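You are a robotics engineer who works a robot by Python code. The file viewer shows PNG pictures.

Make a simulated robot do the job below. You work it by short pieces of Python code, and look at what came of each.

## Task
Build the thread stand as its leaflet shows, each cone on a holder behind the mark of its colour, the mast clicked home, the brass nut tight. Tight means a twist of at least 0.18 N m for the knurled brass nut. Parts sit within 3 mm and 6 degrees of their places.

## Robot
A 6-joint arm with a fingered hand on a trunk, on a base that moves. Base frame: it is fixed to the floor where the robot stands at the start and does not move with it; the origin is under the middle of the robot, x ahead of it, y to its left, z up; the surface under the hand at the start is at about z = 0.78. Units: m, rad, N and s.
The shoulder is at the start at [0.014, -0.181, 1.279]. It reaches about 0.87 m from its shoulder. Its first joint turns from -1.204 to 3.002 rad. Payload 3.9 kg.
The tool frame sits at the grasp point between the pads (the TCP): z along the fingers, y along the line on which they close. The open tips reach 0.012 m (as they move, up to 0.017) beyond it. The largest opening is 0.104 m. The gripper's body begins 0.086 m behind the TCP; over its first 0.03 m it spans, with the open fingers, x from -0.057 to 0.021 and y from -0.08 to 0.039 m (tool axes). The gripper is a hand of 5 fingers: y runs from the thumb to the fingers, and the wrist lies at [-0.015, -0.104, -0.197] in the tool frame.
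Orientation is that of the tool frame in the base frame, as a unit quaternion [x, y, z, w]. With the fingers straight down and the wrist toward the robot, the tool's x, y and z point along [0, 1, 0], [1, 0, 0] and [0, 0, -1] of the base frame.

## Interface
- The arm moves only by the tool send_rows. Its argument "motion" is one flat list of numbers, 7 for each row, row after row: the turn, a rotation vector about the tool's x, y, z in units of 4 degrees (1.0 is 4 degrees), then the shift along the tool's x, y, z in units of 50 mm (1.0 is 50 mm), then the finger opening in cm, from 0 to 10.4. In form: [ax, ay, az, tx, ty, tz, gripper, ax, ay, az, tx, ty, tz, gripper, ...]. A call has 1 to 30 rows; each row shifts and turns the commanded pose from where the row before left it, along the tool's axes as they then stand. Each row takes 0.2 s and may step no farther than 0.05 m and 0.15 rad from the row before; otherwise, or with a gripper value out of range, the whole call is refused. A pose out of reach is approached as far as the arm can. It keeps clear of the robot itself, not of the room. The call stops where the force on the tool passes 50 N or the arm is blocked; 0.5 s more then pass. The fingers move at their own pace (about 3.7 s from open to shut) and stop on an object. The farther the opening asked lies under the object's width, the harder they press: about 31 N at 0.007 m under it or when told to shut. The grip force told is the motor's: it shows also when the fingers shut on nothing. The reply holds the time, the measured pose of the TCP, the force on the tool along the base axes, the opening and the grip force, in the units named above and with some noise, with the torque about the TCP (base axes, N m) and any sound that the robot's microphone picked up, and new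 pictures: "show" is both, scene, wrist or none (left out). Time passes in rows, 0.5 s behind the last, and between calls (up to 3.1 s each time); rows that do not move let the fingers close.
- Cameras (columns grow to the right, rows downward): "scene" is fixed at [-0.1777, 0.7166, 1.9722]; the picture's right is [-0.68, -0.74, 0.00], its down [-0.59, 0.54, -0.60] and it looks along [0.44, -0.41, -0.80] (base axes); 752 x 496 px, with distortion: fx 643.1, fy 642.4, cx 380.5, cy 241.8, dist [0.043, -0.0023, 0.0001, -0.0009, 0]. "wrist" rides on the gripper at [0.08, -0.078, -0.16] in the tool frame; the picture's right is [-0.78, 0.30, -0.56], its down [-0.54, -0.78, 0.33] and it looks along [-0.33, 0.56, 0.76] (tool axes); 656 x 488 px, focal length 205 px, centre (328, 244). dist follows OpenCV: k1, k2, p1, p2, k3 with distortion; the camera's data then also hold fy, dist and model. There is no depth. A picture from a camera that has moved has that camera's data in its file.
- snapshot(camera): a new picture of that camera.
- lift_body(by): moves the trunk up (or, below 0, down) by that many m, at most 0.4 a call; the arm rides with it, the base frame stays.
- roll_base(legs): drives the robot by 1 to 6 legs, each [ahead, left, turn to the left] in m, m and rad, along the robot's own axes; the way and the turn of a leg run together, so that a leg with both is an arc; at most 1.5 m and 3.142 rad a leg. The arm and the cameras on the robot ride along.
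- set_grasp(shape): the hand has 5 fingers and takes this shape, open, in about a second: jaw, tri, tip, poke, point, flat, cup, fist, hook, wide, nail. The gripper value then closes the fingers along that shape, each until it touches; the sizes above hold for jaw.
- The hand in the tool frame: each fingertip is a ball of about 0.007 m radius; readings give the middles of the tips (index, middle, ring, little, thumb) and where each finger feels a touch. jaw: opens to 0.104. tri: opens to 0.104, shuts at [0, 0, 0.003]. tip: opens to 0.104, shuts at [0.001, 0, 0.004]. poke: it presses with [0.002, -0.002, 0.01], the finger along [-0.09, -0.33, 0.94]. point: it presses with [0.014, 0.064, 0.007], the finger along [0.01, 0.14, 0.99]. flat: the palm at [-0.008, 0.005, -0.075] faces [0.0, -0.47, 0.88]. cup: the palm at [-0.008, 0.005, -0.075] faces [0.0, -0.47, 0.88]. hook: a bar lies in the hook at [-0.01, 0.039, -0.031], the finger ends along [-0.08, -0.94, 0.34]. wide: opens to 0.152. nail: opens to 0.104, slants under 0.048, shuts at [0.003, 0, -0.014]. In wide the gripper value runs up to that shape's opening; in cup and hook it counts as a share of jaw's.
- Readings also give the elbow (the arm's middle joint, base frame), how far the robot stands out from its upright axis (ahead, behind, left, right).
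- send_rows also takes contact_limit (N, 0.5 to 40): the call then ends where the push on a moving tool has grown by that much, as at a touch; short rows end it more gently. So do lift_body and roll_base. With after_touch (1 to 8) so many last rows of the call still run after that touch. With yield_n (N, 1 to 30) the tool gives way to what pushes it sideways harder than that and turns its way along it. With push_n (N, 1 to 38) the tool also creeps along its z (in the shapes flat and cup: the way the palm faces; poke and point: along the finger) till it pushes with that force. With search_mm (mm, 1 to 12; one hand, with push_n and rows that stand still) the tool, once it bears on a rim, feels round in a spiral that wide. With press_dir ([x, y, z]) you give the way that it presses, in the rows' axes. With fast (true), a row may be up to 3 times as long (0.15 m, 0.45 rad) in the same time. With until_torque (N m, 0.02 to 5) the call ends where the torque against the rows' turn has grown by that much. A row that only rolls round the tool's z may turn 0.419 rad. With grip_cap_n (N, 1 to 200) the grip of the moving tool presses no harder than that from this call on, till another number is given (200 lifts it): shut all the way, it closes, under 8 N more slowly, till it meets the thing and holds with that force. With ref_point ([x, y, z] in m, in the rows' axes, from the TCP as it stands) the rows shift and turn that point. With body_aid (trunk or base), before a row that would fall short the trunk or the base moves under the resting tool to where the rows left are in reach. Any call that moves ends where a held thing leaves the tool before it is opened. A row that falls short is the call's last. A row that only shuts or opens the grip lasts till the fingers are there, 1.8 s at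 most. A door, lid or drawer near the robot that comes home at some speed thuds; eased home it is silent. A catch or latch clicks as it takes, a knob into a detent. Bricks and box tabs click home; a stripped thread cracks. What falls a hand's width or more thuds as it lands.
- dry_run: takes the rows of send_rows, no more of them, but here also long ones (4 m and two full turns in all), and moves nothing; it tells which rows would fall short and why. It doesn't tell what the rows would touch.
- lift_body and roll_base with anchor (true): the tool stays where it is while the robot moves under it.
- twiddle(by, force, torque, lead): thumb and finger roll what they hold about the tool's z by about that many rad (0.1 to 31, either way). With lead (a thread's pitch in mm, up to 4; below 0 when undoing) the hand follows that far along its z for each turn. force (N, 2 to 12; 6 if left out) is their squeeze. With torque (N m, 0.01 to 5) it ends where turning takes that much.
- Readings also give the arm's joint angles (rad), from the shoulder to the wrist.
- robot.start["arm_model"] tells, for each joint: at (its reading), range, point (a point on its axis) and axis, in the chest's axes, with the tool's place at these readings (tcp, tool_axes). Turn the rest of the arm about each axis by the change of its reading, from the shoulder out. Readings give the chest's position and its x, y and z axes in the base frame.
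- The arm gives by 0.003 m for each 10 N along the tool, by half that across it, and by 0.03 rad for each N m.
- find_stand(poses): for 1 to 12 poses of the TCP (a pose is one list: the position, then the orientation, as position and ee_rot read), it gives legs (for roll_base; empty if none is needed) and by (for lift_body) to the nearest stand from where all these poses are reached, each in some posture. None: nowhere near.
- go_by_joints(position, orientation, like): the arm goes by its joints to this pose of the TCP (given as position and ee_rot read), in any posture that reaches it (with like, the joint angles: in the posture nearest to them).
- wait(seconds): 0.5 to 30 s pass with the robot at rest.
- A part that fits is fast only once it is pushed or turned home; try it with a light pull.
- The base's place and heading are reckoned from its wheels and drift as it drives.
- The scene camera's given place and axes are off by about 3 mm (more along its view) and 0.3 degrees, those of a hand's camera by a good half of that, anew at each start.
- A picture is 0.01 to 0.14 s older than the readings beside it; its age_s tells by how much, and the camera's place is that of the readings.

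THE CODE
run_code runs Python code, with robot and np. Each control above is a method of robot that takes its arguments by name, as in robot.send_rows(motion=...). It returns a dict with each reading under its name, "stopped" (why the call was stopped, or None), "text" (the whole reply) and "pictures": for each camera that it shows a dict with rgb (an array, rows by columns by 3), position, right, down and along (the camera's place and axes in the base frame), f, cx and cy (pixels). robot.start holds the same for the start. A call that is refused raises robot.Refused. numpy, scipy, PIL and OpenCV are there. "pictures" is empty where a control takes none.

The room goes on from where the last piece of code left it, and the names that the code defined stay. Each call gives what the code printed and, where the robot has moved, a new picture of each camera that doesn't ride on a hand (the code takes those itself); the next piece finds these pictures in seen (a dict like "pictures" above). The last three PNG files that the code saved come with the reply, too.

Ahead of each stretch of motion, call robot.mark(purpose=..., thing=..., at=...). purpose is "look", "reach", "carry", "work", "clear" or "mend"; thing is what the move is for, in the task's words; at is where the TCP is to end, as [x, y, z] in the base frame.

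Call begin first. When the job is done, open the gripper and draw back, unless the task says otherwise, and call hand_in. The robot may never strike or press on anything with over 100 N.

Request:
begin()

```text
The code runs in /workdir/runs/start0.
time_s: 0.0
position: [0.4785, -0.3162, 1.0653]
ee_rot: [0.707, 0.707, 0.0, 0.0]
force: [-1.1, -0.2, -0.6]
moment: [0.04, 0.01, -0.02]
finger_gap: 0.1039
finger_force: 0.0
shape: jaw
fingertips: [[0.0058, 0.0582, 0.0031], [-0.0117, 0.0593, 0.004], [-0.028, 0.0591, -0.0004], [-0.0423, 0.057, -0.0194], [-0.0001, -0.0595, 0.0013]]
joint angles: [0.468, 0.469, 0.0, 2.138, 0.483, -1.883, 0.257]
elbow: [0.1695, -0.3309, 1.0243]
trunk travel left (down, up): [-0.382, 0.076]
robot x, y, heading: [-0.001, 0.0021, 0.001]
stands out: [0.555, 0.284, 0.284, 0.404]
chest position: [-0.0236, -0.0032, 1.2785]
chest axes: [[0.9999, 0.0001, -0.0173], [0.0, 1.0, 0.0029], [0.0173, -0.0029, 0.9998]]
at 0 s; pictures: scene
```

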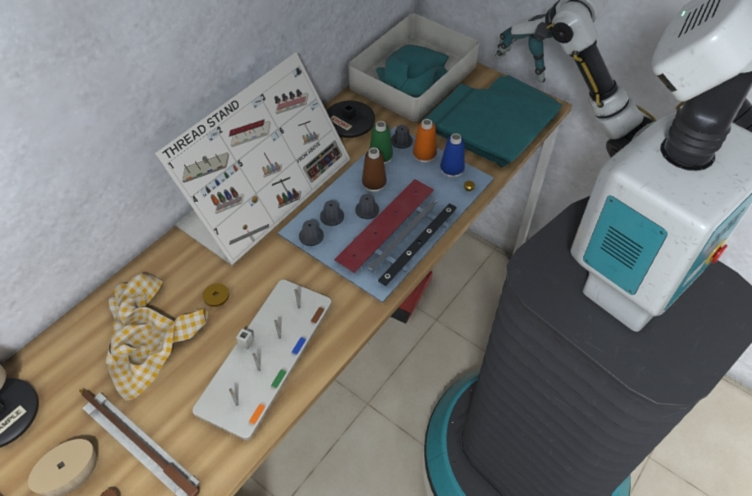

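```python
from PIL import Image
import cv2
print({k:(v if k not in('pictures',) else list(v.keys())) for k,v in robot.start.items()})
s=robot.snapshot(camera='scene'); print(s.keys())
p=s['pictures']['scene']
print({k:v for k,v in p.items() if k!='rgb'})
def crop(p,x0,y0,x1,y1,sc,name):
    rgb=p['rgb'] if isinstance(p,dict) else p
    im=Image.fromarray(rgb.astype(np.uint8)).crop((x0,y0,x1,y1)).resize((int((x1-x0)*sc),int((y1-y0)*sc)),Image.LANCZOS); im.save(name)
ims=[robot.snapshot(camera='scene')['pictures']['scene']['rgb'].astype(float) for i in range(8)]
S0=dict(p); S0['rgb']=np.mean(ims,0).astype(np.uint8)
crop(S0,145,40,365,275,5,'a.png')
crop(S0,270,100,510,310,5,'b.png')
w=robot.snapshot(camera='wrist')['pictures']['wrist']
crop(w,0,0,656,488,2,'c.png')
```

```text
{'stopped': None, 'text': 'time_s: 0.0\nposition: [0.4785, -0.3162, 1.0653]\nee_rot: [0.707, 0.707, 0.0, 0.0]\nforce: [-1.1, -0.2, -0.6]\nmoment: [0.04, 0.01, -0.02]\nfinger_gap: 0.1039\nfinger_force: 0.0\nshape: jaw\nfingertips: [[0.0058, 0.0582, 0.0031], [-0.0117, 0.0593, 0.004], [-0.028, 0.0591, -0.0004], [-0.0423, 0.057, -0.0194], [-0.0001, -0.0595, 0.0013]]\njoint angles: [0.468, 0.469, 0.0, 2.138, 0.483, -1.883, 0.257]\nelbow: [0.1695, -0.3309, 1.0243]\ntrunk travel left (down, up): [-0.382, 0.076]\nrobot x, y, heading: [-0.001, 0.0021, 0.001]\nstands out: [0.555, 0.284, 0.284, 0.404]\nchest position: [-0.0236, -0.0032, 1.2785]\nchest axes: [[0.9999, 0.0001, -0.0173], [0.0, 1.0, 0.0029], [0.0173, -0.0029, 0.9998]]', 'time_s': 0.0, 'position': [0.4785, -0.3162, 1.0653], 'ee_rot': [0.707, 0.707, 0.0, 0.0], 'force': [-1.1, -0.2, -0.6], 'moment': [0.04, 0.01, -0.02], 'finger_gap': 0.1039, 'finger_force': 0.0, 'shape': 'jaw', 'fingertips': [[0.0058, 0.0582, 0.0031], [-0.0117, 0.0593, 0.004], [-0.028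, 0.0591, -0.0004], [-0.0423, 0.057, -0.0194], [-0.0001, -0.0595, 0.0013]], 'joint angles': [0.468, 0.469, 0.0, 2.138, 0.483, -1.883, 0.257], 'elbow': [0.1695, -0.3309, 1.0243], 'trunk travel left (down, up)': [-0.382, 0.076], 'robot x, y, heading': [-0.001, 0.0021, 0.001], 'stands out': [0.555, 0.284, 0.284, 0.404], 'chest position': [-0.0236, -0.0032, 1.2785], 'chest axes': [[0.9999, 0.0001, -0.0173], [0.0, 1.0, 0.0029], [0.0173, -0.0029, 0.9998]], 'pictures': ['scene', 'wrist'], 'arm_model': {'at': [0.46792, 0.46967, 0.0, 2.13768, 0.48398, -1.88373, 0.25656], 'range': [[-1.15192, 2.96706], [-0.40143, 2.56563], [0.0, 0.0], [0.03491, 2.51327], [-2.86234, 2.86234], [-2.00713, 2.00713], [-3.00197, 3.00197]], 'point': [[0.0388, -0.1079, 0.0014], [0.0388, -0.1776, 0.0016], [0.0788, -0.2228, -0.0773], [0.1988, -0.3281, -0.2478], [0.2753, -0.3157, -0.1822], [0.3981, -0.3249, -0.0058], [0.432, -0.3251, -0.0492]], 'axis': [[-0.0001, -1.0, 0.0029], [-0.8921, -0.0013, -0.4519], [0.0, 0.0, 0.0], [-0.2046, -0.8906, 0.4063], [0.5362, 0.2453, 0.8077], [0.1999, -0.9665, 0.1608], [0.6151, -0.004, -0.7884]], 'slides': [False, False, False, False, False, False, False], 'tcp': [0.5059, -0.3108, -0.2013], 'tool_axes': [[0.0002, 1.0, -0.0049], [0.9999, -0.0001, 0.0168], [0.0168, -0.0049, -0.9998]]}}
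dict_keys(['stopped', 'text', 'taken', 'pictures'])
{'position': array([-0.1777,  0.7166,  1.9722]), 'right': array([-0.6779, -0.7352,  0.    ]), 'down': array([-0.5854,  0.5398, -0.605 ]), 'along': array([ 0.4448, -0.4101, -0.7962]), 'f': 643.1, 'cx': 380.5, 'cy': 241.8, 'fy': 642.4, 'dist': array([ 0.043 , -0.0023,  0.0001, -0.0009,  0.    ]), 'model': 'radial', 'age_s': 0.032}
at 0 s; pictures: a.png, b.png, c.png
```

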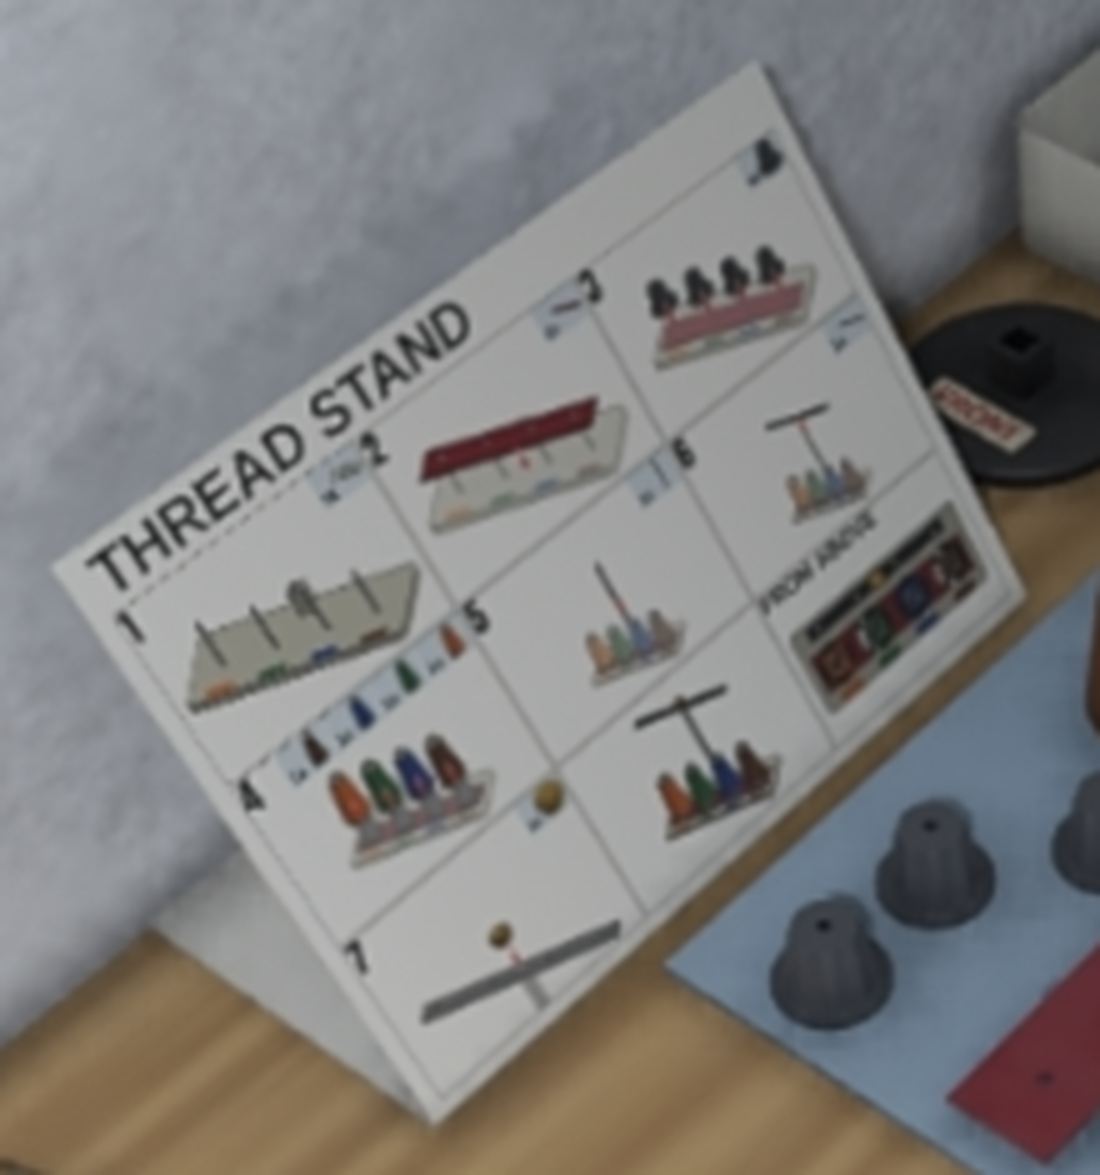

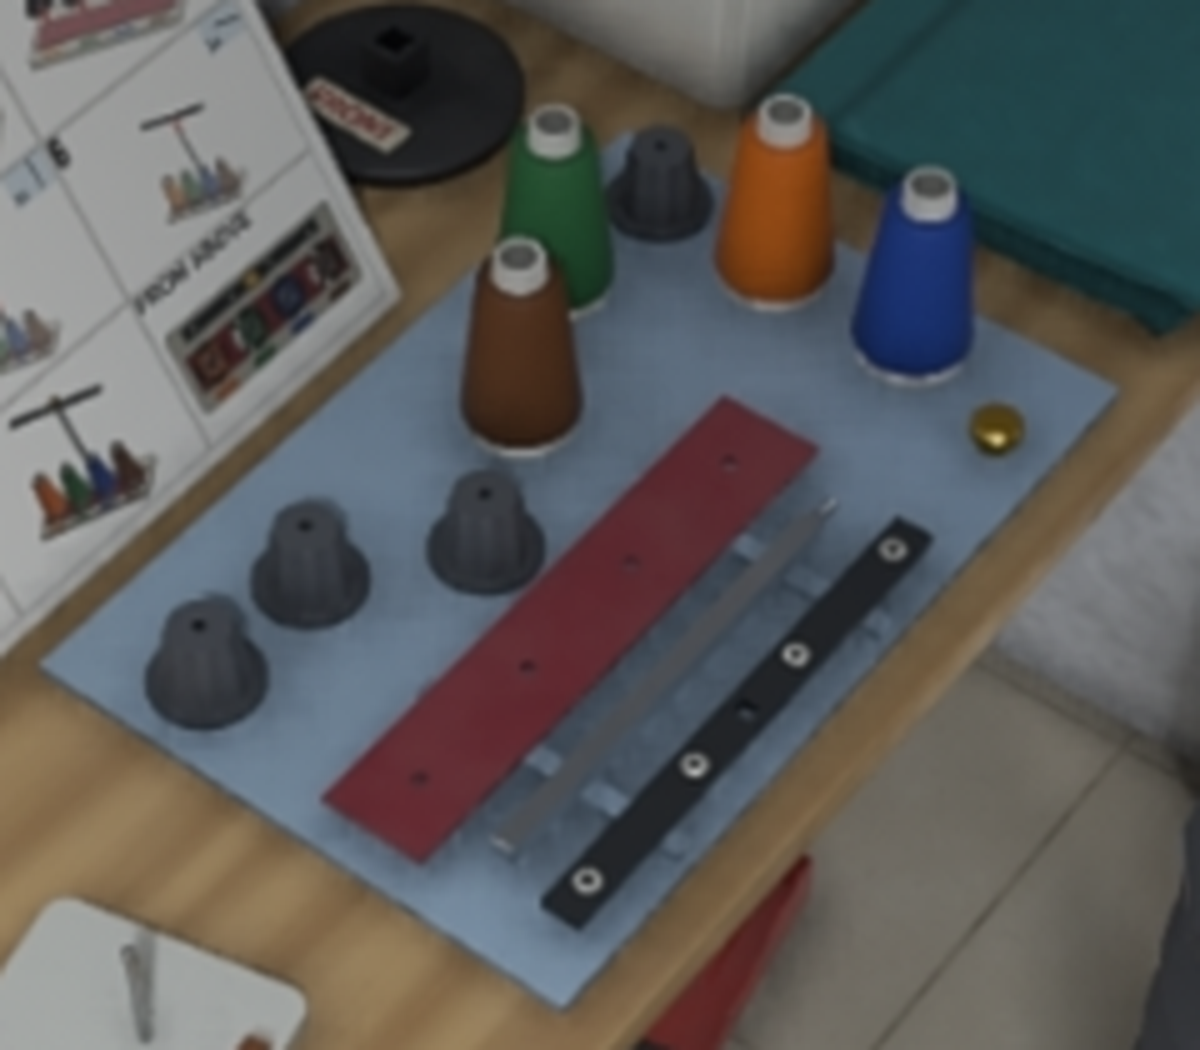

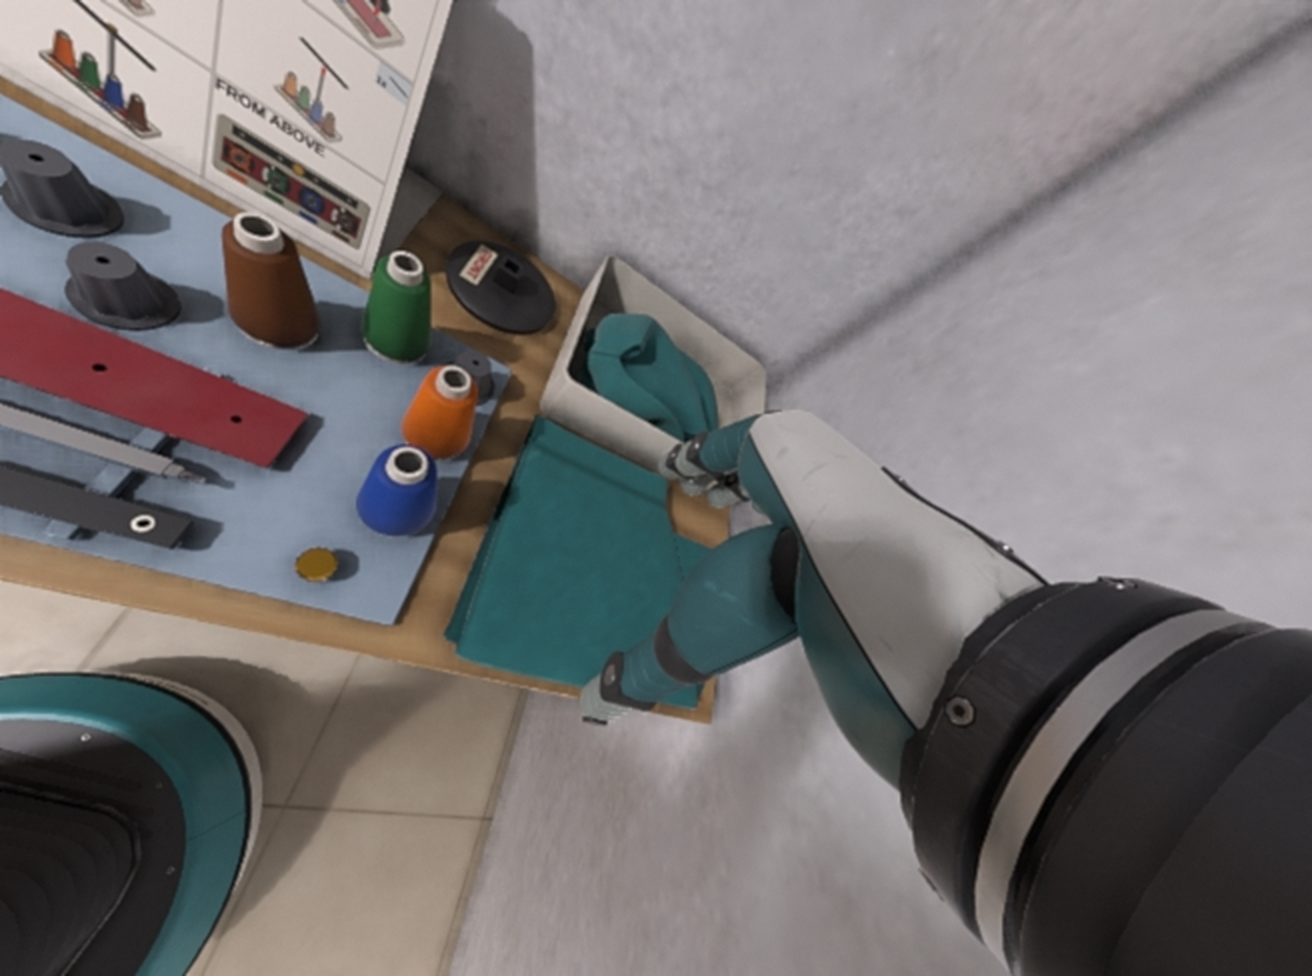

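```python
def avg(cam,n=6):
    ps=[robot.snapshot(camera=cam)['pictures'][cam] for i in range(n)]
    q=dict(ps[-1]); q['rgb']=np.mean([x['rgb'].astype(float) for x in ps],0).round().astype(np.uint8)
    for k in ('position','right','down','along'): q[k]=np.mean([x[k] for x in ps],0)
    return q
W0=avg('wrist',8)
print({k:v for k,v in W0.items() if k!='rgb'})
crop(S0,180,265,345,450,6,'a.png')
crop(S0,0,250,250,496,4,'b.png')
crop(W0,0,120,200,320,6,'c.png')
```

```text
{'position': array([ 0.4013, -0.2375,  1.224 ]), 'right': array([ 0.2962, -0.7779,  0.5542]), 'down': array([-0.7786, -0.5328, -0.3316]), 'along': array([ 0.5532, -0.3333, -0.7635]), 'f': 205.4, 'cx': 328.0, 'cy': 244.0, 'age_s': 0.048}
at 0 s; pictures: a.png, b.png, c.png
```

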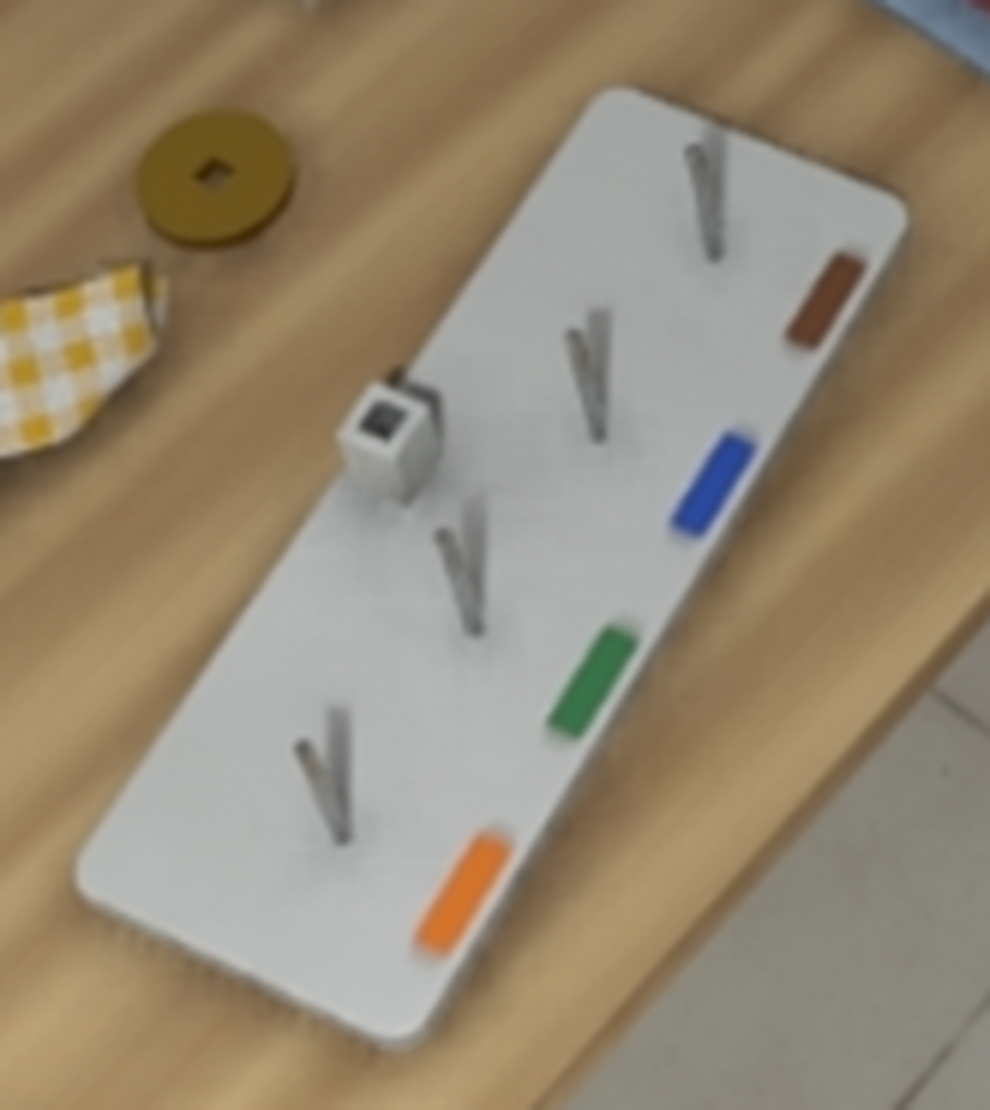

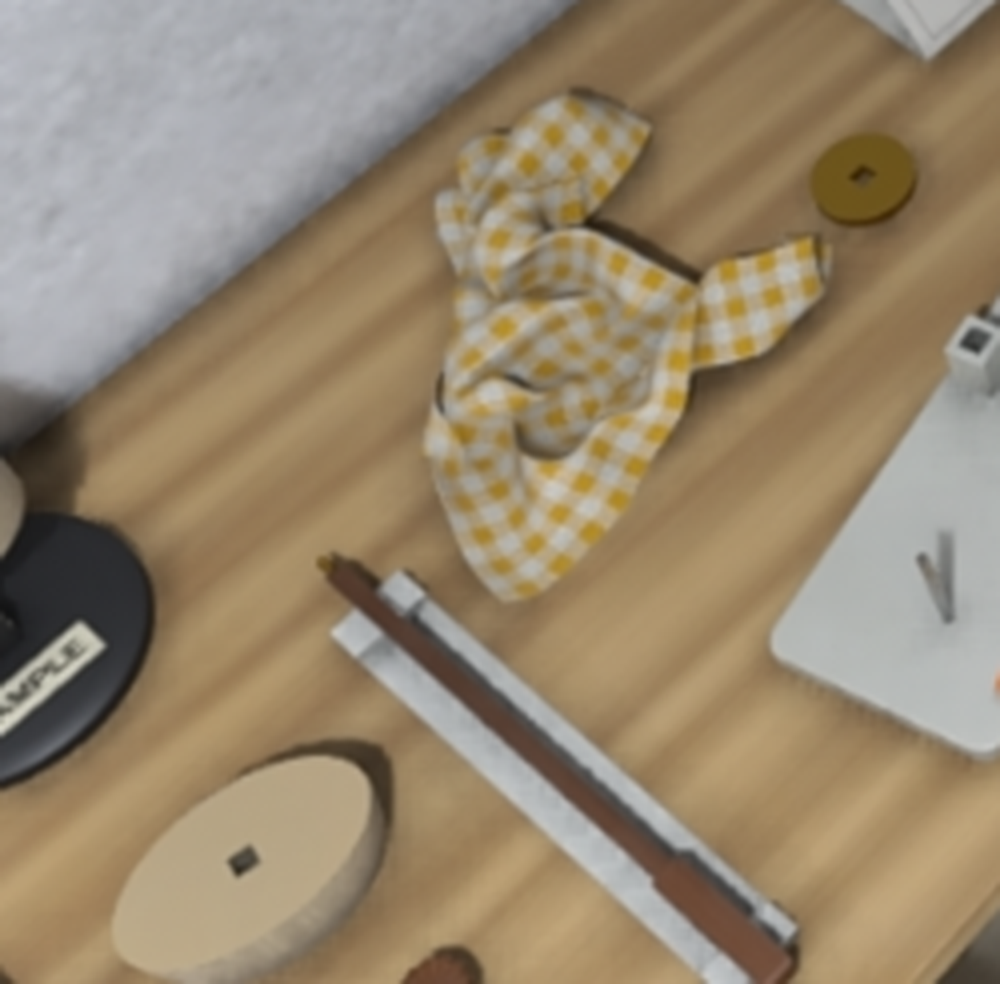

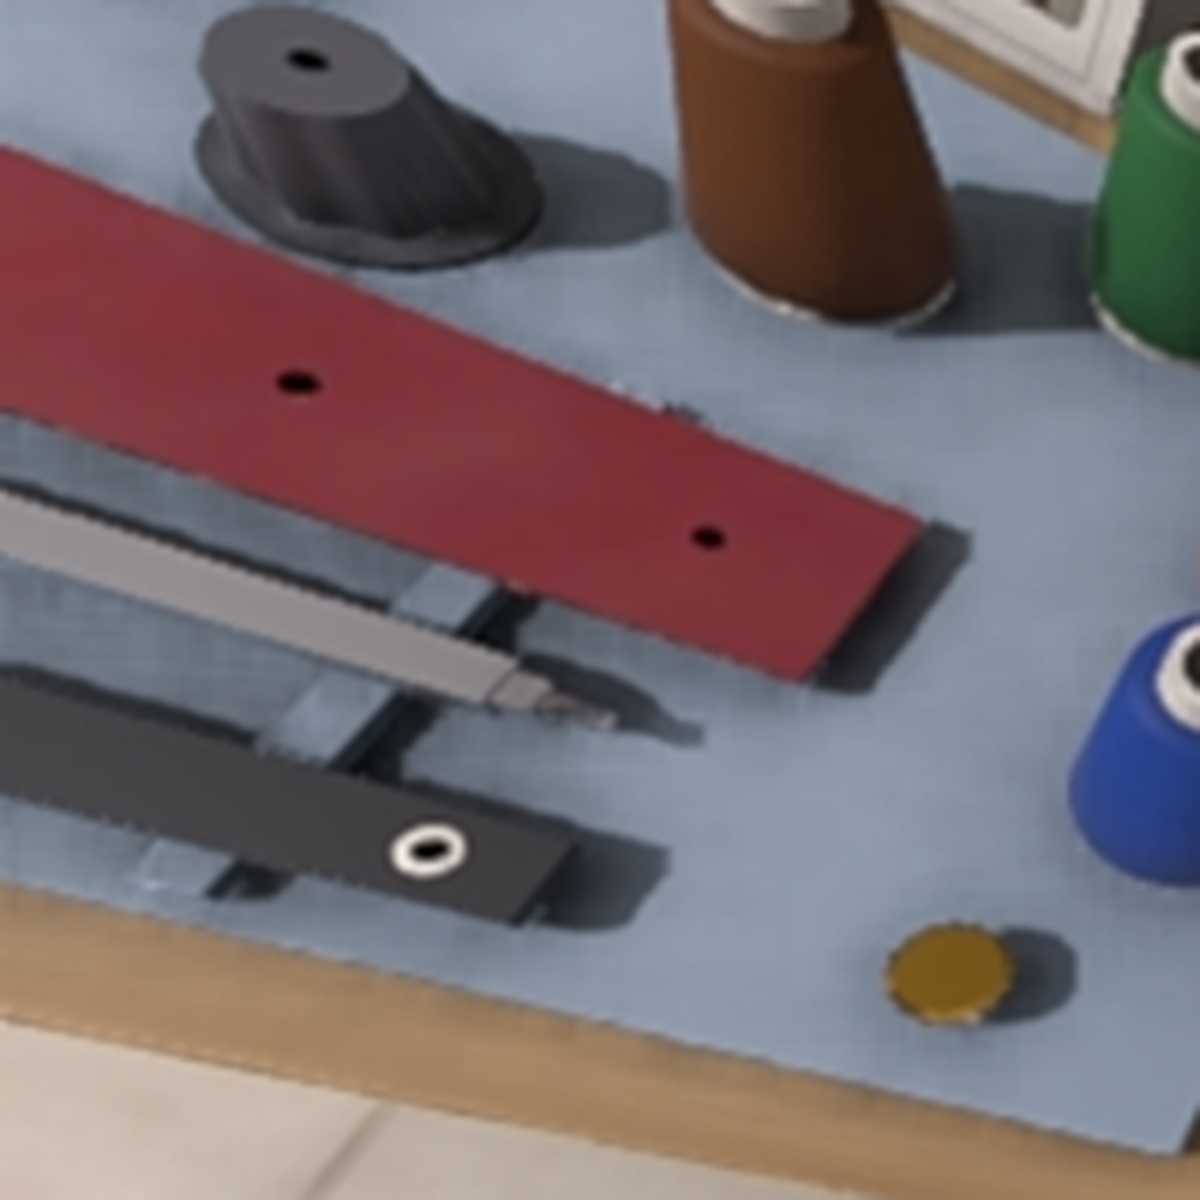

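```python
from scipy.spatial.transform import Rotation as R
from scipy.optimize import least_squares
np.set_printoptions(precision=4,suppress=True,linewidth=160)
def Kof(p): return np.array([[p['f'],0,p['cx']],[0,p.get('fy',p['f']),p['cy']],[0,0,1.]])
def Rof(p):
    M=np.array([p['right'],p['down'],p['along']]).T
    u,s,vt=np.linalg.svd(M); return u@vt
OFF=0.0 # pixel coords: continuous, pixel centre at +0.5
def ray(p,uv):
    uv=np.array(uv,float).reshape(1,1,2)
    d=p.get('dist',np.zeros(5))
    n=cv2.undistortPoints(uv,Kof(p),np.array(d,float)).ravel()
    v=Rof(p)@np.array([n[0],n[1],1]); return v/np.linalg.norm(v)
def proj(p,X):
    X=np.array(X,float); sh=X.shape
    Xc=(X.reshape(-1,3)-p['position'])@Rof(p)
    x=Xc[:,0]/Xc[:,2]; y=Xc[:,1]/Xc[:,2]
    k1,k2,p1,p2,k3=p.get('dist',np.zeros(5))
    r2=x*x+y*y; rad=1+k1*r2+k2*r2**2+k3*r2**3
    xd=x*rad+2*p1*x*y+p2*(r2+2*x*x); yd=y*rad+p1*(r2+2*y*y)+2*p2*x*y
    uv=np.stack([xd*p['f']+p['cx'],yd*p.get('fy',p['f'])+p['cy']],1)
    uv[Xc[:,2]<=0]=-1e4
    return uv.reshape(sh[:-1]+(2,))
def onz(p,uv,z):
    v=ray(p,uv); t=(z-p['position'][2])/v[2]; return p['position']+t*v
def tri(obs):
    A=np.zeros((3,3)); b=np.zeros(3)
    for p,uv in obs:
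        v=ray(p,uv); M=np.eye(3)-np.outer(v,v); A+=M; b+=M@p['position']
    X=np.linalg.solve(A,b)
    return X,[np.round(proj(p,X)-np.array(uv),1) for p,uv in obs]
def ortho(p,z,x0,x1,y0,y1,res,name=None,grid=0.01):
    # rows: x from x1 down to x0; cols: y from y1 to y0
    xs=np.arange(x1,x0,-res)-res/2; ys=np.arange(y1,y0,-res)-res/2
    Y,X=np.meshgrid(ys,xs); P=np.stack([X,Y,np.full_like(X,z)],-1)
    uv=proj(p,P).astype(np.float32)-0.5
    im=cv2.remap(p['rgb'],uv[...,0],uv[...,1],cv2.INTER_CUBIC)
    if name: Image.fromarray(im).save(name)
    return im
sb=lambda x,y:(270+x/5,100+y/5)
wc=lambda x,y:(x/6,120+y/6)
w2=lambda x,y:(x/2,y/2)
pairs={'hole4':(sb(730,461),wc(709,538)),'hole3':(sb(631,562),wc(298,383)),'strip c1':(sb(727,396),wc(927,523)),'strip c2':(sb(819,447),wc(803,683)),
'eye4':(sb(893,549),wc(429,850)),'nut':(sb(997,423),wc(950,970)),'masttip':(sb(832,501),wc(615,720)),
'holder3':(sb(485,494),wc(307,60)),'holder2':(sb(305,525),w2(37,158)),'holder4':(sb(660,146),w2(475,363)),
'brown':(sb(519,257),w2(257,227)),'green':(sb(553,123),w2(406,263)),'orange':(sb(785,112),w2(454,377)),'blue':(sb(930,185),w2(409,460)),
'mat':(sb(1118,388),w2(396,624)),'mat2':(sb(625,130),w2(510,371)),'barc':(sb(932,538),wc(517,922)),'barc2':(sb(898,517),wc(577,843))}
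for k,(a,b) in pairs.items(): print(k,*tri([(S0,a),(W0,b)]))
sa=lambda x,y:(180+x/6,265+y/6)
for z in (0.79,):
  for k,uv in dict(p1=sa(343,838),p2=sa(475,630),p3=sa(599,437),p4=sa(715,257),c1=sa(70,885),c2=sa(410,1055),c3=sa(915,200),c4=sa(610,78)).items(): print(k,onz(S0,uv,z))
ortho(S0,0.79,0.25,0.95,-0.5,0.8,0.001,'a.png')
```

```text
hole4 [ 0.5292 -0.0537  0.7995] [array([0.3, 0.3]), array([ 0.3, -0.6])]
hole3 [0.5159 0.0256 0.7993] [array([0.2, 0.2]), array([ 0.2, -0.5])]
strip c1 [ 0.5631 -0.0845  0.7968] [array([0.1, 0.1]), array([ 0.1, -0.2])]
strip c2 [ 0.5071 -0.0933  0.7978] [array([0.4, 0.3]), array([ 0.3, -0.7])]
eye4 [ 0.4351 -0.0691  0.8032] [array([0.3, 0.2]), array([ 0.2, -0.6])]
nut [ 0.4573 -0.167   0.8005] [array([0.5, 0.2]), array([ 0.2, -0.9])]
masttip [ 0.4778 -0.0719  0.7994] [array([0.3, 0.2]), array([ 0.2, -0.6])]
holder3 [0.5764 0.0644 0.828 ] [array([0., 0.]), array([ 0. , -0.1])]
holder2 [0.6191 0.1391 0.8281] [array([0., 0.]), array([ 0. , -0.1])]
holder4 [ 0.6924 -0.162   0.8255] [array([0.2, 0.3]), array([ 0.3, -0.4])]
brown [ 0.631  -0.0079  0.8949] [array([0.1, 0.1]), array([ 0.1, -0.2])]
green [ 0.6884 -0.0825  0.8942] [array([0. , 0.1]), array([ 0.1, -0.1])]
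orange [ 0.6163 -0.1704  0.8953] [array([0.1, 0.1]), array([ 0.1, -0.1])]
blue [ 0.5328 -0.1851  0.8953] [array([0.1, 0.1]), array([ 0.1, -0.3])]
mat [ 0.4417 -0.2429  0.7826] [array([0.7, 0.2]), array([ 0.1, -1. ])]
mat2 [ 0.7453 -0.189   0.7827] [array([0.4, 0.7]), array([ 0.5, -0.7])]
barc [ 0.429  -0.0904  0.7995] [array([0.4, 0.2]), array([ 0.2, -0.8])]
barc2 [ 0.4487 -0.0871  0.8007] [array([0.3, 0.1]), array([ 0.2, -0.5])]
p1 [0.3797 0.5782 0.79  ]
p2 [0.4102 0.5043 0.79  ]
p3 [0.4402 0.4301 0.79  ]
p4 [0.47   0.3559 0.79  ]
c1 [0.4257 0.6505 0.79  ]
c2 [0.3071 0.6037 0.79  ]
c3 [0.44   0.2882 0.79  ]
c4 [0.5568 0.3365 0.79  ]
at 0 s; pictures: a.png
```

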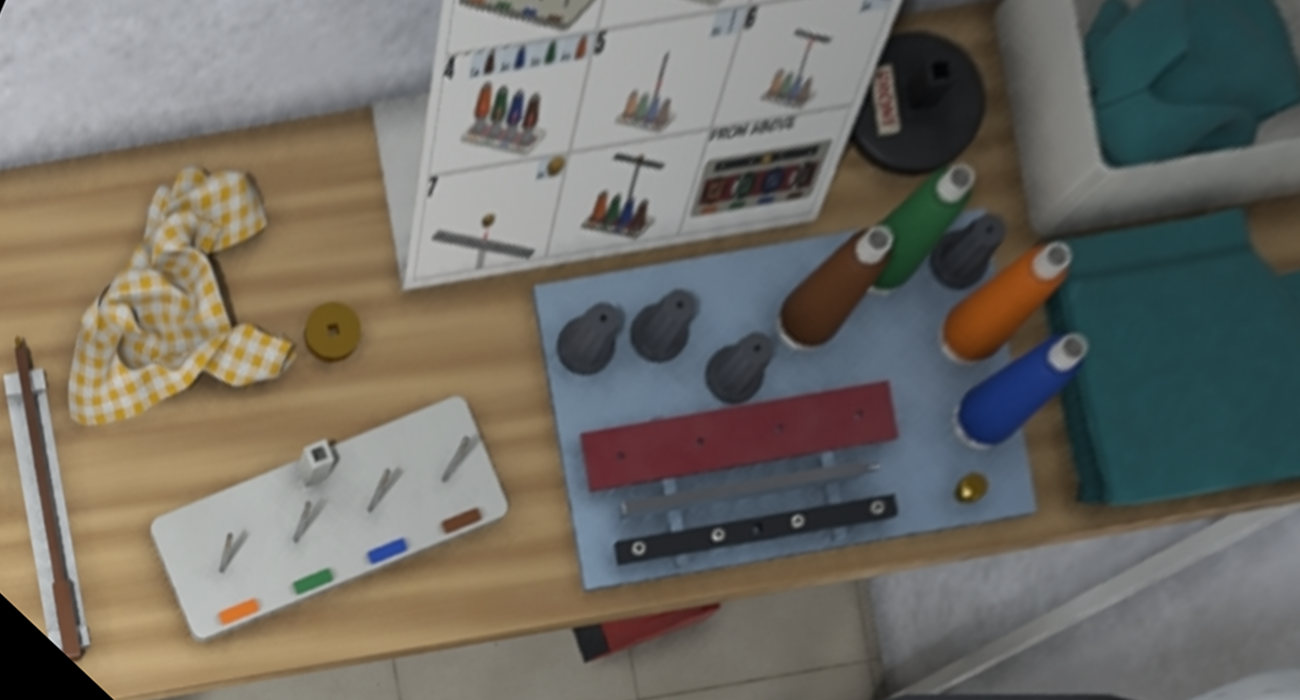

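```python
AM=robot.start['arm_model']
Q0=np.array(AM['at']); RNG=np.array(AM['range']); PT=np.array(AM['point']); AX=np.array(AM['axis'])
TA=np.array(AM['tool_axes']).T; u,s_,vt=np.linalg.svd(TA); TA=u@vt
JI=[0,1,3,4,5,6]
def fk(q,full=False):
    Rm=np.eye(3); t=np.zeros(3); pts=[]; axs=[]
    for i in JI:
        a=AX[i]/np.linalg.norm(AX[i])
        pts.append(Rm@PT[i]+t); axs.append(Rm@a)
        Ri=R.from_rotvec(a*(q[i]-Q0[i])).as_matrix()
        t=t+Rm@(PT[i]-Ri@PT[i]); Rm=Rm@Ri
    p=Rm@np.array(AM['tcp'])+t; Rt=Rm@TA
    return (p,Rt,np.array(pts),np.array(axs)) if full else (p,Rt)
def ik(p,Rt,q0,chest,it=60,lim=True):
    cp,cR=chest
    p=cR.T@(np.array(p)-cp); Rt=cR.T@Rt
    q=np.array(q0,float).copy()
    for k in range(it):
        pp,RR,pts,axs=fk(q,True)
        e=np.r_[p-pp,0.3*R.from_matrix(Rt@RR.T).as_rotvec()]
        if np.linalg.norm(e)<1e-4: break
        J=np.vstack([np.cross(axs,pp-pts).T,0.3*axs.T])
        dq=J.T@np.linalg.solve(J@J.T+1e-4*np.eye(6),e)
        dq*=min(1,0.4/np.abs(dq).max())
        q[JI]+=dq
        if lim: q=np.clip(q,RNG[:,0],RNG[:,1])
    return q,np.linalg.norm(e)
def chest_of(r): return np.array(r['chest position']),np.array(r['chest axes']).T
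CH0=chest_of(robot.start)
p,Rt=fk(Q0); print(CH0[0]+CH0[1]@p)
def Rz(d): return R.from_euler('z',d,degrees=True).as_matrix()
def Rx(d): return R.from_euler('x',d,degrees=True).as_matrix()
def Ry(d): return R.from_euler('y',d,degrees=True).as_matrix()
RD=np.array([[0,1,0],[1,0,0],[0,0,-1.]]).T
def down(yaw): return Rz(yaw)@RD
def pose(p,Rm): return list(map(float,p))+list(map(float,R.from_matrix(Rm).as_quat()))
P=[pose([0.51,0.065,0.80],down(9.5)),pose([0.425,0.467,0.80],down(22)),pose([0.38,0.578,0.83],down(22)),pose([0.692,-0.162,0.82],down(0)),pose([0.688,-0.08,0.88],down(0)),pose([0.38,0.578,0.98],down(22))]
for sel in ([0,1],[0,1,2,5],[3,4],[0,1,2,3,4,5]):
    r=robot.find_stand(poses=[P[i] for i in sel]); print(sel,r)
print(robot.find_stand(poses=[pose([0.467,0.485,1.07],down(22))]))
```

```text
[ 0.4788 -0.3134  1.0676]
[0, 1] {'stopped': None, 'text': 'legs: [[-0.15, 0.15, 0.0], [0.0, 0.0, 0.524]]\nby: -0.2', 'legs': [[-0.15, 0.15, 0.0], [0.0, 0.0, 0.524]], 'by': -0.2, 'pictures': {}}
[0, 1, 2, 5] {'stopped': None, 'text': 'legs: None\nby: None', 'legs': None, 'by': None, 'pictures': {}}
[3, 4] {'stopped': None, 'text': 'legs: []\nby: -0.3', 'legs': [], 'by': -0.3, 'pictures': {}}
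[0, 1, 2, 3, 4, 5] {'stopped': None, 'text': 'legs: None\nby: None', 'legs': None, 'by': None, 'pictures': {}}
{'stopped': None, 'text': 'legs: [[0.0, 0.075, 0.0], [0.0, 0.0, 1.047]]\nby: 0.0', 'legs': [[0.0, 0.075, 0.0], [0.0, 0.0, 1.047]], 'by': 0.0, 'pictures': {}}
at 0 s; pictures: scene
```

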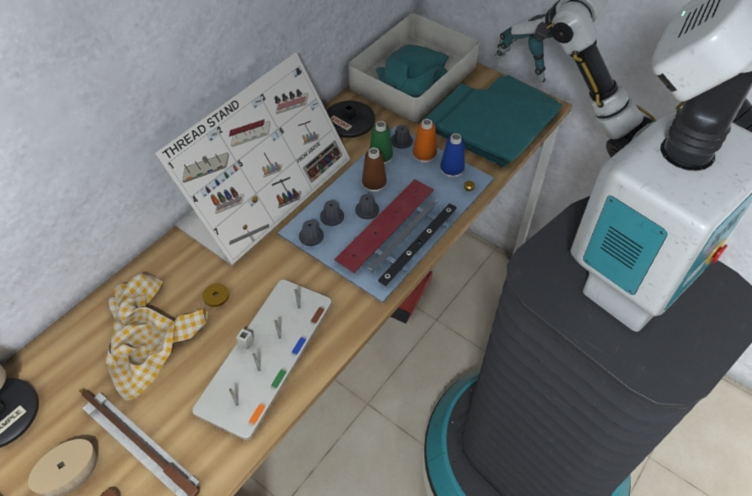

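```python
import time
def chest_at(x,y,h,dz=0):
    Rb=Rz(h); return (np.array([x,y,dz])+Rb@CH0[0],Rb@CH0[1])
def margin(q): return np.min(np.minimum(q-RNG[:,0],RNG[:,1]-q)[JI])
def best(p,yaws,ch):
    b=(-9,None,None)
    for yw in yaws:
        q,e=ik(p,down(yw),np.array([0.3,0.4,0,1.5,0.2,-1.0,0.2]),ch,it=25)
        m=min(margin(q),q[3]-0.25,abs(q[5])) if e<1e-3 else -e*10
        if m>b[0]: b=(m,yw,q)
    return b
T={'strip':([0.51,0.065,0.80],[9.5]),'stripP':([0.44,0.43,0.80],[22]),'h4':([0.692,-0.162,0.815],None),'green':([0.688,-0.08,0.88],None),
'p1':([0.38,0.578,0.83],None),'p1h':([0.38,0.578,1.0],None),'p4h':([0.47,0.356,1.0],None),'bar':([0.415,0.05,0.80],[9.5]),'barP':([0.467,0.485,1.09],[22]),'nut':([0.457,-0.167,0.79],None),'blue':([0.533,-0.185,1.0],None)}
res=[];t0=time.time()
for s in (0.1,0.2,0.3):
  for n in (-0.03,0.02):
    x,y,_=Rz(9.5)@np.array([n,s,0])
    for h in (35,45,55,65):
      for dz in (0,):
        ch=chest_at(x,y,h,dz); sh=ch[0]+ch[1]@PT[1]
        ms={}
        for k,(p,yw) in T.items():
            a=np.degrees(np.arctan2(p[1]-sh[1],p[0]-sh[0]))
            ms[k]=best(p,yw or [a,a+30],ch)[0]
        res.append((min(ms.values()),s,n,h,dz,ms))
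res.sort(key=lambda r:-r[0])
for r in res[:14]: print(round(r[0],2),r[1:5],{k:round(float(v),2) for k,v in r[5].items()})
print(time.time()-t0)
```

```text
-2.06 (0.1, -0.03, 35, 0) {'strip': 0.64, 'stripP': -0.48, 'h4': 0.8, 'green': 0.97, 'p1': -0.62, 'p1h': -0.96, 'p4h': 0.18, 'bar': 0.47, 'barP': -1.23, 'nut': 0.41, 'blue': -2.06}
-2.14 (0.1, 0.02, 35, 0) {'strip': 0.59, 'stripP': -1.2, 'h4': 0.94, 'green': 0.94, 'p1': -1.01, 'p1h': -1.77, 'p4h': 0.08, 'bar': 0.37, 'barP': -2.14, 'nut': 0.22, 'blue': -1.52}
-2.67 (0.3, -0.03, 35, 0) {'strip': 0.7, 'stripP': 0.21, 'h4': -0.62, 'green': 0.57, 'p1': 0.1, 'p1h': 0.02, 'p4h': 0.26, 'bar': -0.06, 'barP': 0.09, 'nut': -0.44, 'blue': -2.67}
-2.95 (0.2, -0.03, 35, 0) {'strip': 0.71, 'stripP': 0.04, 'h4': 0.44, 'green': 0.92, 'p1': 0.0, 'p1h': -0.58, 'p4h': 0.2, 'bar': 0.46, 'barP': -0.53, 'nut': -0.23, 'blue': -2.95}
-3.26 (0.1, 0.02, 65, 0) {'strip': -1.01, 'stripP': 0.29, 'h4': -1.11, 'green': -3.26, 'p1': 0.34, 'p1h': 0.31, 'p4h': 0.24, 'bar': 0.03, 'barP': 0.11, 'nut': -3.18, 'blue': -2.39}
-3.33 (0.1, 0.02, 45, 0) {'strip': 0.5, 'stripP': -0.18, 'h4': 0.64, 'green': -0.12, 'p1': 0.01, 'p1h': -0.46, 'p4h': 0.14, 'bar': 0.32, 'barP': -0.82, 'nut': -1.08, 'blue': -3.33}
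-3.79 (0.1, 0.02, 55, 0) {'strip': 0.44, 'stripP': 0.12, 'h4': -0.45, 'green': -2.25, 'p1': 0.16, 'p1h': 0.11, 'p4h': 0.21, 'bar': 0.29, 'barP': 0.06, 'nut': -2.47, 'blue': -3.79}
-3.82 (0.1, -0.03, 45, 0) {'strip': 0.63, 'stripP': 0.07, 'h4': 0.8, 'green': 0.99, 'p1': 0.09, 'p1h': 0.03, 'p4h': 0.24, 'bar': 0.4, 'barP': 0.0, 'nut': -0.95, 'blue': -3.82}
-3.85 (0.2, 0.02, 35, 0) {'strip': 0.57, 'stripP': -0.44, 'h4': 0.82, 'green': 0.98, 'p1': -0.65, 'p1h': -1.37, 'p4h': 0.1, 'bar': 0.36, 'barP': -1.4, 'nut': -0.67, 'blue': -3.85}
-4.59 (0.1, -0.03, 65, 0) {'strip': -0.78, 'stripP': 0.41, 'h4': -0.22, 'green': -4.01, 'p1': 0.42, 'p1h': 0.39, 'p4h': 0.39, 'bar': -0.32, 'barP': 0.16, 'nut': -3.32, 'blue': -4.59}
-4.67 (0.1, -0.03, 55, 0) {'strip': 0.55, 'stripP': 0.23, 'h4': 0.25, 'green': -1.63, 'p1': 0.24, 'p1h': 0.21, 'p4h': 0.29, 'bar': 0.36, 'barP': 0.19, 'nut': -2.32, 'blue': -4.67}
-4.83 (0.2, 0.02, 65, 0) {'strip': -2.11, 'stripP': 0.46, 'h4': -2.84, 'green': -1.76, 'p1': 0.46, 'p1h': 0.25, 'p4h': -0.44, 'bar': -4.83, 'barP': -0.33, 'nut': -4.47, 'blue': -3.63}
-5.03 (0.3, 0.02, 35, 0) {'strip': 0.41, 'stripP': 0.11, 'h4': 0.28, 'green': 0.91, 'p1': 0.01, 'p1h': -0.63, 'p4h': 0.21, 'bar': -0.89, 'barP': -0.28, 'nut': -2.01, 'blue': -5.03}
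-5.21 (0.2, 0.02, 45, 0) {'strip': 0.33, 'stripP': 0.09, 'h4': 0.59, 'green': -0.36, 'p1': 0.07, 'p1h': -0.07, 'p4h': 0.19, 'bar': 0.06, 'barP': -0.14, 'nut': -2.47, 'blue': -5.21}
1.197328805923462
at 0 s; pictures: none, as the robot has not moved
```

```python
SEEDS=[np.array([0.3,0.4,0,1.5,0.2,-1.0,0.2]),np.array([0.2,1.2,0,1.2,1.2,-1.3,0.5])]
def best(p,yaws,ch,Rf=down):
    b=(-9,None,None)
    for yw in yaws:
      for sd in SEEDS:
        q,e=ik(p,Rf(yw),sd,ch,it=20)
        m=min(margin(q),q[3]-0.25,abs(q[5]),1.5-q[1]) if e<1e-3 else -e*10
        if m>b[0]: b=(m,yw,q)
        if e<1e-3: break
    return b
T['blue']=([0.533,-0.185,0.92],None); T['orange']=([0.616,-0.17,0.92],None); T['h4h']=([0.692,-0.162,0.95],None)
order=['barP','blue','nut','p1h','h4','h4h','p1','green','stripP','strip','bar','p4h','orange']
res=[];t0=time.time()
for s in (0.0,0.1,0.2,0.3,0.4):
  for n in (-0.2,-0.15,-0.1,-0.05):
    x,y,_=Rz(9.5)@np.array([n,s,0])
    for h in (10,20,30,40,50):
      for dz in (-0.1,0,0.07):
        ch=chest_at(x,y,h,dz); sh=ch[0]+ch[1]@PT[1]
        ms={}
        for k in order:
            p,yw=T[k]
            a=np.degrees(np.arctan2(p[1]-sh[1],p[0]-sh[0]))
            ms[k]=best(p,yw or ([a,a+35,a+60] if p[1]>0.2 else [a,a-35,a-60]),ch)[0]
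            if ms[k]<-0.2: break
        res.append((min(ms.values()),s,n,h,dz,ms))
res.sort(key=lambda r:-r[0])
for r in res[:16]: print(round(r[0],2),r[1:5],{k:round(float(v),2) for k,v in r[5].items()})
print(time.time()-t0)
```

```text
-0.1 (0.1, -0.1, 40, -0.1) {'barP': 0.07, 'blue': 0.04, 'nut': 0.12, 'p1h': -0.1, 'h4': 0.65, 'h4h': 0.52, 'p1': -0.03, 'green': 0.7, 'stripP': 0.07, 'strip': 0.61, 'bar': 0.34, 'p4h': 0.25, 'orange': 0.32}
-0.21 (0.4, -0.1, 40, -0.1) {'barP': -0.21}
-0.22 (0.3, -0.15, 20, 0.07) {'barP': 0.04, 'blue': -0.22}
-0.22 (0.2, -0.2, 30, 0) {'barP': -0.16, 'blue': 0.69, 'nut': 0.77, 'p1h': -0.22}
-0.23 (0.1, -0.15, 40, 0) {'barP': -0.1, 'blue': 0.48, 'nut': 0.64, 'p1h': -0.23}
-0.23 (0.1, -0.2, 50, 0) {'barP': -0.12, 'blue': 0.34, 'nut': 0.54, 'p1h': -0.23}
-0.23 (0.2, -0.15, 30, 0.07) {'barP': 0.08, 'blue': 0.68, 'nut': 0.7, 'p1h': -0.23}
-0.24 (0.0, -0.05, 50, 0.07) {'barP': 0.07, 'blue': 0.23, 'nut': 0.63, 'p1h': -0.24}
-0.24 (0.4, -0.1, 10, -0.1) {'barP': -0.24}
-0.24 (0.3, -0.1, 20, -0.1) {'barP': -0.24}
-0.24 (0.1, -0.15, 40, -0.1) {'barP': -0.1, 'blue': 0.08, 'nut': 0.36, 'p1h': -0.18, 'h4': -0.24}
-0.24 (0.1, -0.05, 40, 0.07) {'barP': -0.24}
-0.26 (0.4, -0.1, 20, 0) {'barP': 0.13, 'blue': -0.26}
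-0.28 (0.4, -0.05, 30, -0.1) {'barP': -0.28}
-0.28 (0.3, -0.2, 50, 0.07) {'barP': 0.53, 'blue': -0.28}
-0.29 (0.4, -0.2, 50, -0.1) {'barP': 0.16, 'blue': -0.29}
6.668929100036621
at 0 s; pictures: none, as the robot has not moved
```

```python
from scipy.optimize import minimize
def evalstand(x,y,h,dzs,keys):
    ms={}
    for k in keys:
        p,yw=T[k]; b=(-9,)
        for dz in dzs:
            ch=chest_at(x,y,h,dz); sh=ch[0]+ch[1]@PT[1]
            a=np.degrees(np.arctan2(p[1]-sh[1],p[0]-sh[0]))
            c=best(p,yw or ([a,a+30,a+60,a+90] if p[1]>0.2 else [a,a-30,a-60,a-90]),ch)
            if c[0]>b[0]: b=c+(dz,)
        ms[k]=b
    return ms
t0=time.time()
for dzs in ([0],[0.07],[-0.1]):
  out=[]
  for x0 in ([-0.12,0.08,45],[-0.15,0.25,30],[-0.05,0.0,55]):
    f=lambda v:-min(m[0] for m in evalstand(v[0],v[1],v[2]*100,dzs,order).values())
    x0=np.array([x0[0],x0[1],x0[2]/100])
    r=minimize(f,x0,method='Nelder-Mead',options=dict(maxfev=45,initial_simplex=np.vstack([x0,x0+0.04*np.eye(3)])))
    out.append((r.fun,r.x))
    if time.time()-t0>100: break
  out.sort(key=lambda a:a[0]); print(dzs,out)
  v=out[0][1]
  for k,m in evalstand(v[0],v[1],v[2]*100,dzs,order).items(): print('  ',k,round(m[0],2),round(m[1]),m[2].round(2))
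print(time.time()-t0)
```

```text
[0] [(np.float64(-0.17319122303218526), array([-0.1111,  0.1379,  0.4692])), (np.float64(-0.1518562126266998), array([-0.1154,  0.099 ,  0.4895])), (np.float64(-0.13350334865534874), array([-0.107 ,  0.0921,  0.482 ]))]
   barP 0.21 22 [ 0.96 -0.19  0.    1.27 -0.44 -1.64  0.4 ]
   blue 0.17 -113 [-0.24  1.32  0.    1.39  1.05 -1.83  2.61]
   nut 0.39 -84 [-0.6   1.11  0.    1.66  0.63 -1.51  2.53]
   p1h 0.28 118 [ 1.15 -0.12  0.    0.74  0.53 -1.57 -1.05]
   h4 0.25 -16 [ 0.44  0.9   0.    0.5   0.56 -0.66  0.46]
   h4h 0.44 -46 [ 0.34  1.06  0.    0.96  0.38 -1.28  1.19]
   p1 0.23 88 [ 0.87 -0.17  0.    0.68  0.29 -1.02 -0.7 ]
   green 0.66 -39 [ 0.41  0.84  0.    0.92  0.18 -1.2   1.17]
   stripP 0.26 22 [ 0.46 -0.14  0.    1.16 -0.46 -1.05  0.58]
   strip 0.72 10 [-0.29  0.78  0.    1.73  0.21 -0.96  0.99]
   bar 0.51 10 [-0.62  0.81  0.    2.    0.01 -0.97  1.28]
   p4h 0.34 37 [ 0.55  0.1   0.    1.77 -0.   -1.67  0.15]
   orange 0.35 -78 [ 0.12  1.07  0.    1.17  0.45 -1.65  1.84]
[0.07] [(np.float64(-0.16502803948754127), array([-0.0836,  0.1156,  0.504 ])), (np.float64(-0.1647352157726349), array([-0.0839,  0.1182,  0.503 ])), (np.float64(-0.10123503586648752), array([-0.0592,  0.1118,  0.4822]))]
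   barP 0.2 22 [ 0.81 -0.2   0.    1.3  -0.49 -1.53  0.47]
   blue 0.2 -113 [-0.46  1.3   0.    1.45  1.11 -1.67  2.77]
   nut 0.5 -85 [-0.5   0.82  0.    1.52  0.38 -1.5   2.46]
   p1h 0.29 121 [ 1.09 -0.11  0.    0.63  0.53 -1.43 -1.14]
   h4 0.22 -16 [ 0.29  0.84  0.    0.47  0.55 -0.51  0.59]
   h4h 0.42 -76 [ 0.49  0.9   0.    0.67  0.13 -1.42  1.63]
   p1 0.17 61 [ 0.81 -0.24  0.    0.45 -0.21 -0.62  0.06]
   green 0.68 -38 [ 0.19  0.82  0.    0.97  0.19 -1.11  1.34]
   stripP 0.27 22 [ 0.44 -0.13  0.    0.94 -0.57 -0.85  0.78]
   strip 0.84 10 [-0.3   0.6   0.    1.59  0.03 -0.84  1.02]
   bar 0.59 10 [-0.56  0.52  0.    1.83 -0.17 -0.87  1.18]
   p4h 0.49 40 [ 0.39  0.09  0.    1.76 -0.02 -1.5   0.17]
   orange 0.43 -78 [-0.15  1.07  0.    1.26  0.55 -1.55  2.06]
[-0.1] [(np.float64(-0.12810731193044328), array([-0.1415,  0.1233,  0.4068])), (np.float64(-0.08770265662612026), array([-0.1252,  0.1659,  0.3743])), (np.float64(0.4730665104857084), array([-0.0398, -0.0279,  0.5124]))]
   barP 0.15 22 [ 1.32 -0.25  0.    0.87 -0.39 -1.6   0.42]
   blue 0.15 -78 [-0.02  1.34  0.    1.6   0.77 -1.86  2.03]
   nut 0.25 -79 [-0.39  1.25  0.    1.79  0.7  -1.69  2.36]
   p1h 0.13 86 [ 1.29 -0.27  0.    0.73  0.24 -1.45 -0.51]
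   h4 0.21 -13 [ 0.85  0.84  0.    0.46  0.37 -0.86  0.26]
   h4h 0.54 -13 [ 0.85  0.96  0.    0.83  0.41 -1.24  0.32]
   p1 0.13 86 [ 1.19 -0.25  0.    0.38  0.28 -1.03 -0.66]
   green 0.67 -6 [ 0.72  0.83  0.    0.92  0.39 -1.17  0.37]
   stripP 0.17 22 [ 0.67 -0.23  0.    1.13 -0.46 -1.21  0.45]
   strip 0.71 10 [ 0.06  0.71  0.    1.8   0.32 -1.29  0.71]
   bar 0.36 10 [-0.34  0.9   0.    2.15  0.27 -1.26  1.07]
   p4h 0.24 37 [ 0.89 -0.03  0.    1.54 -0.08 -1.77  0.05]
   orange 0.41 -45 [ 0.32  1.09  0.    1.32  0.42 -1.54  1.22]
63.700759410858154
at 0 s; pictures: none, as the robot has not moved
```

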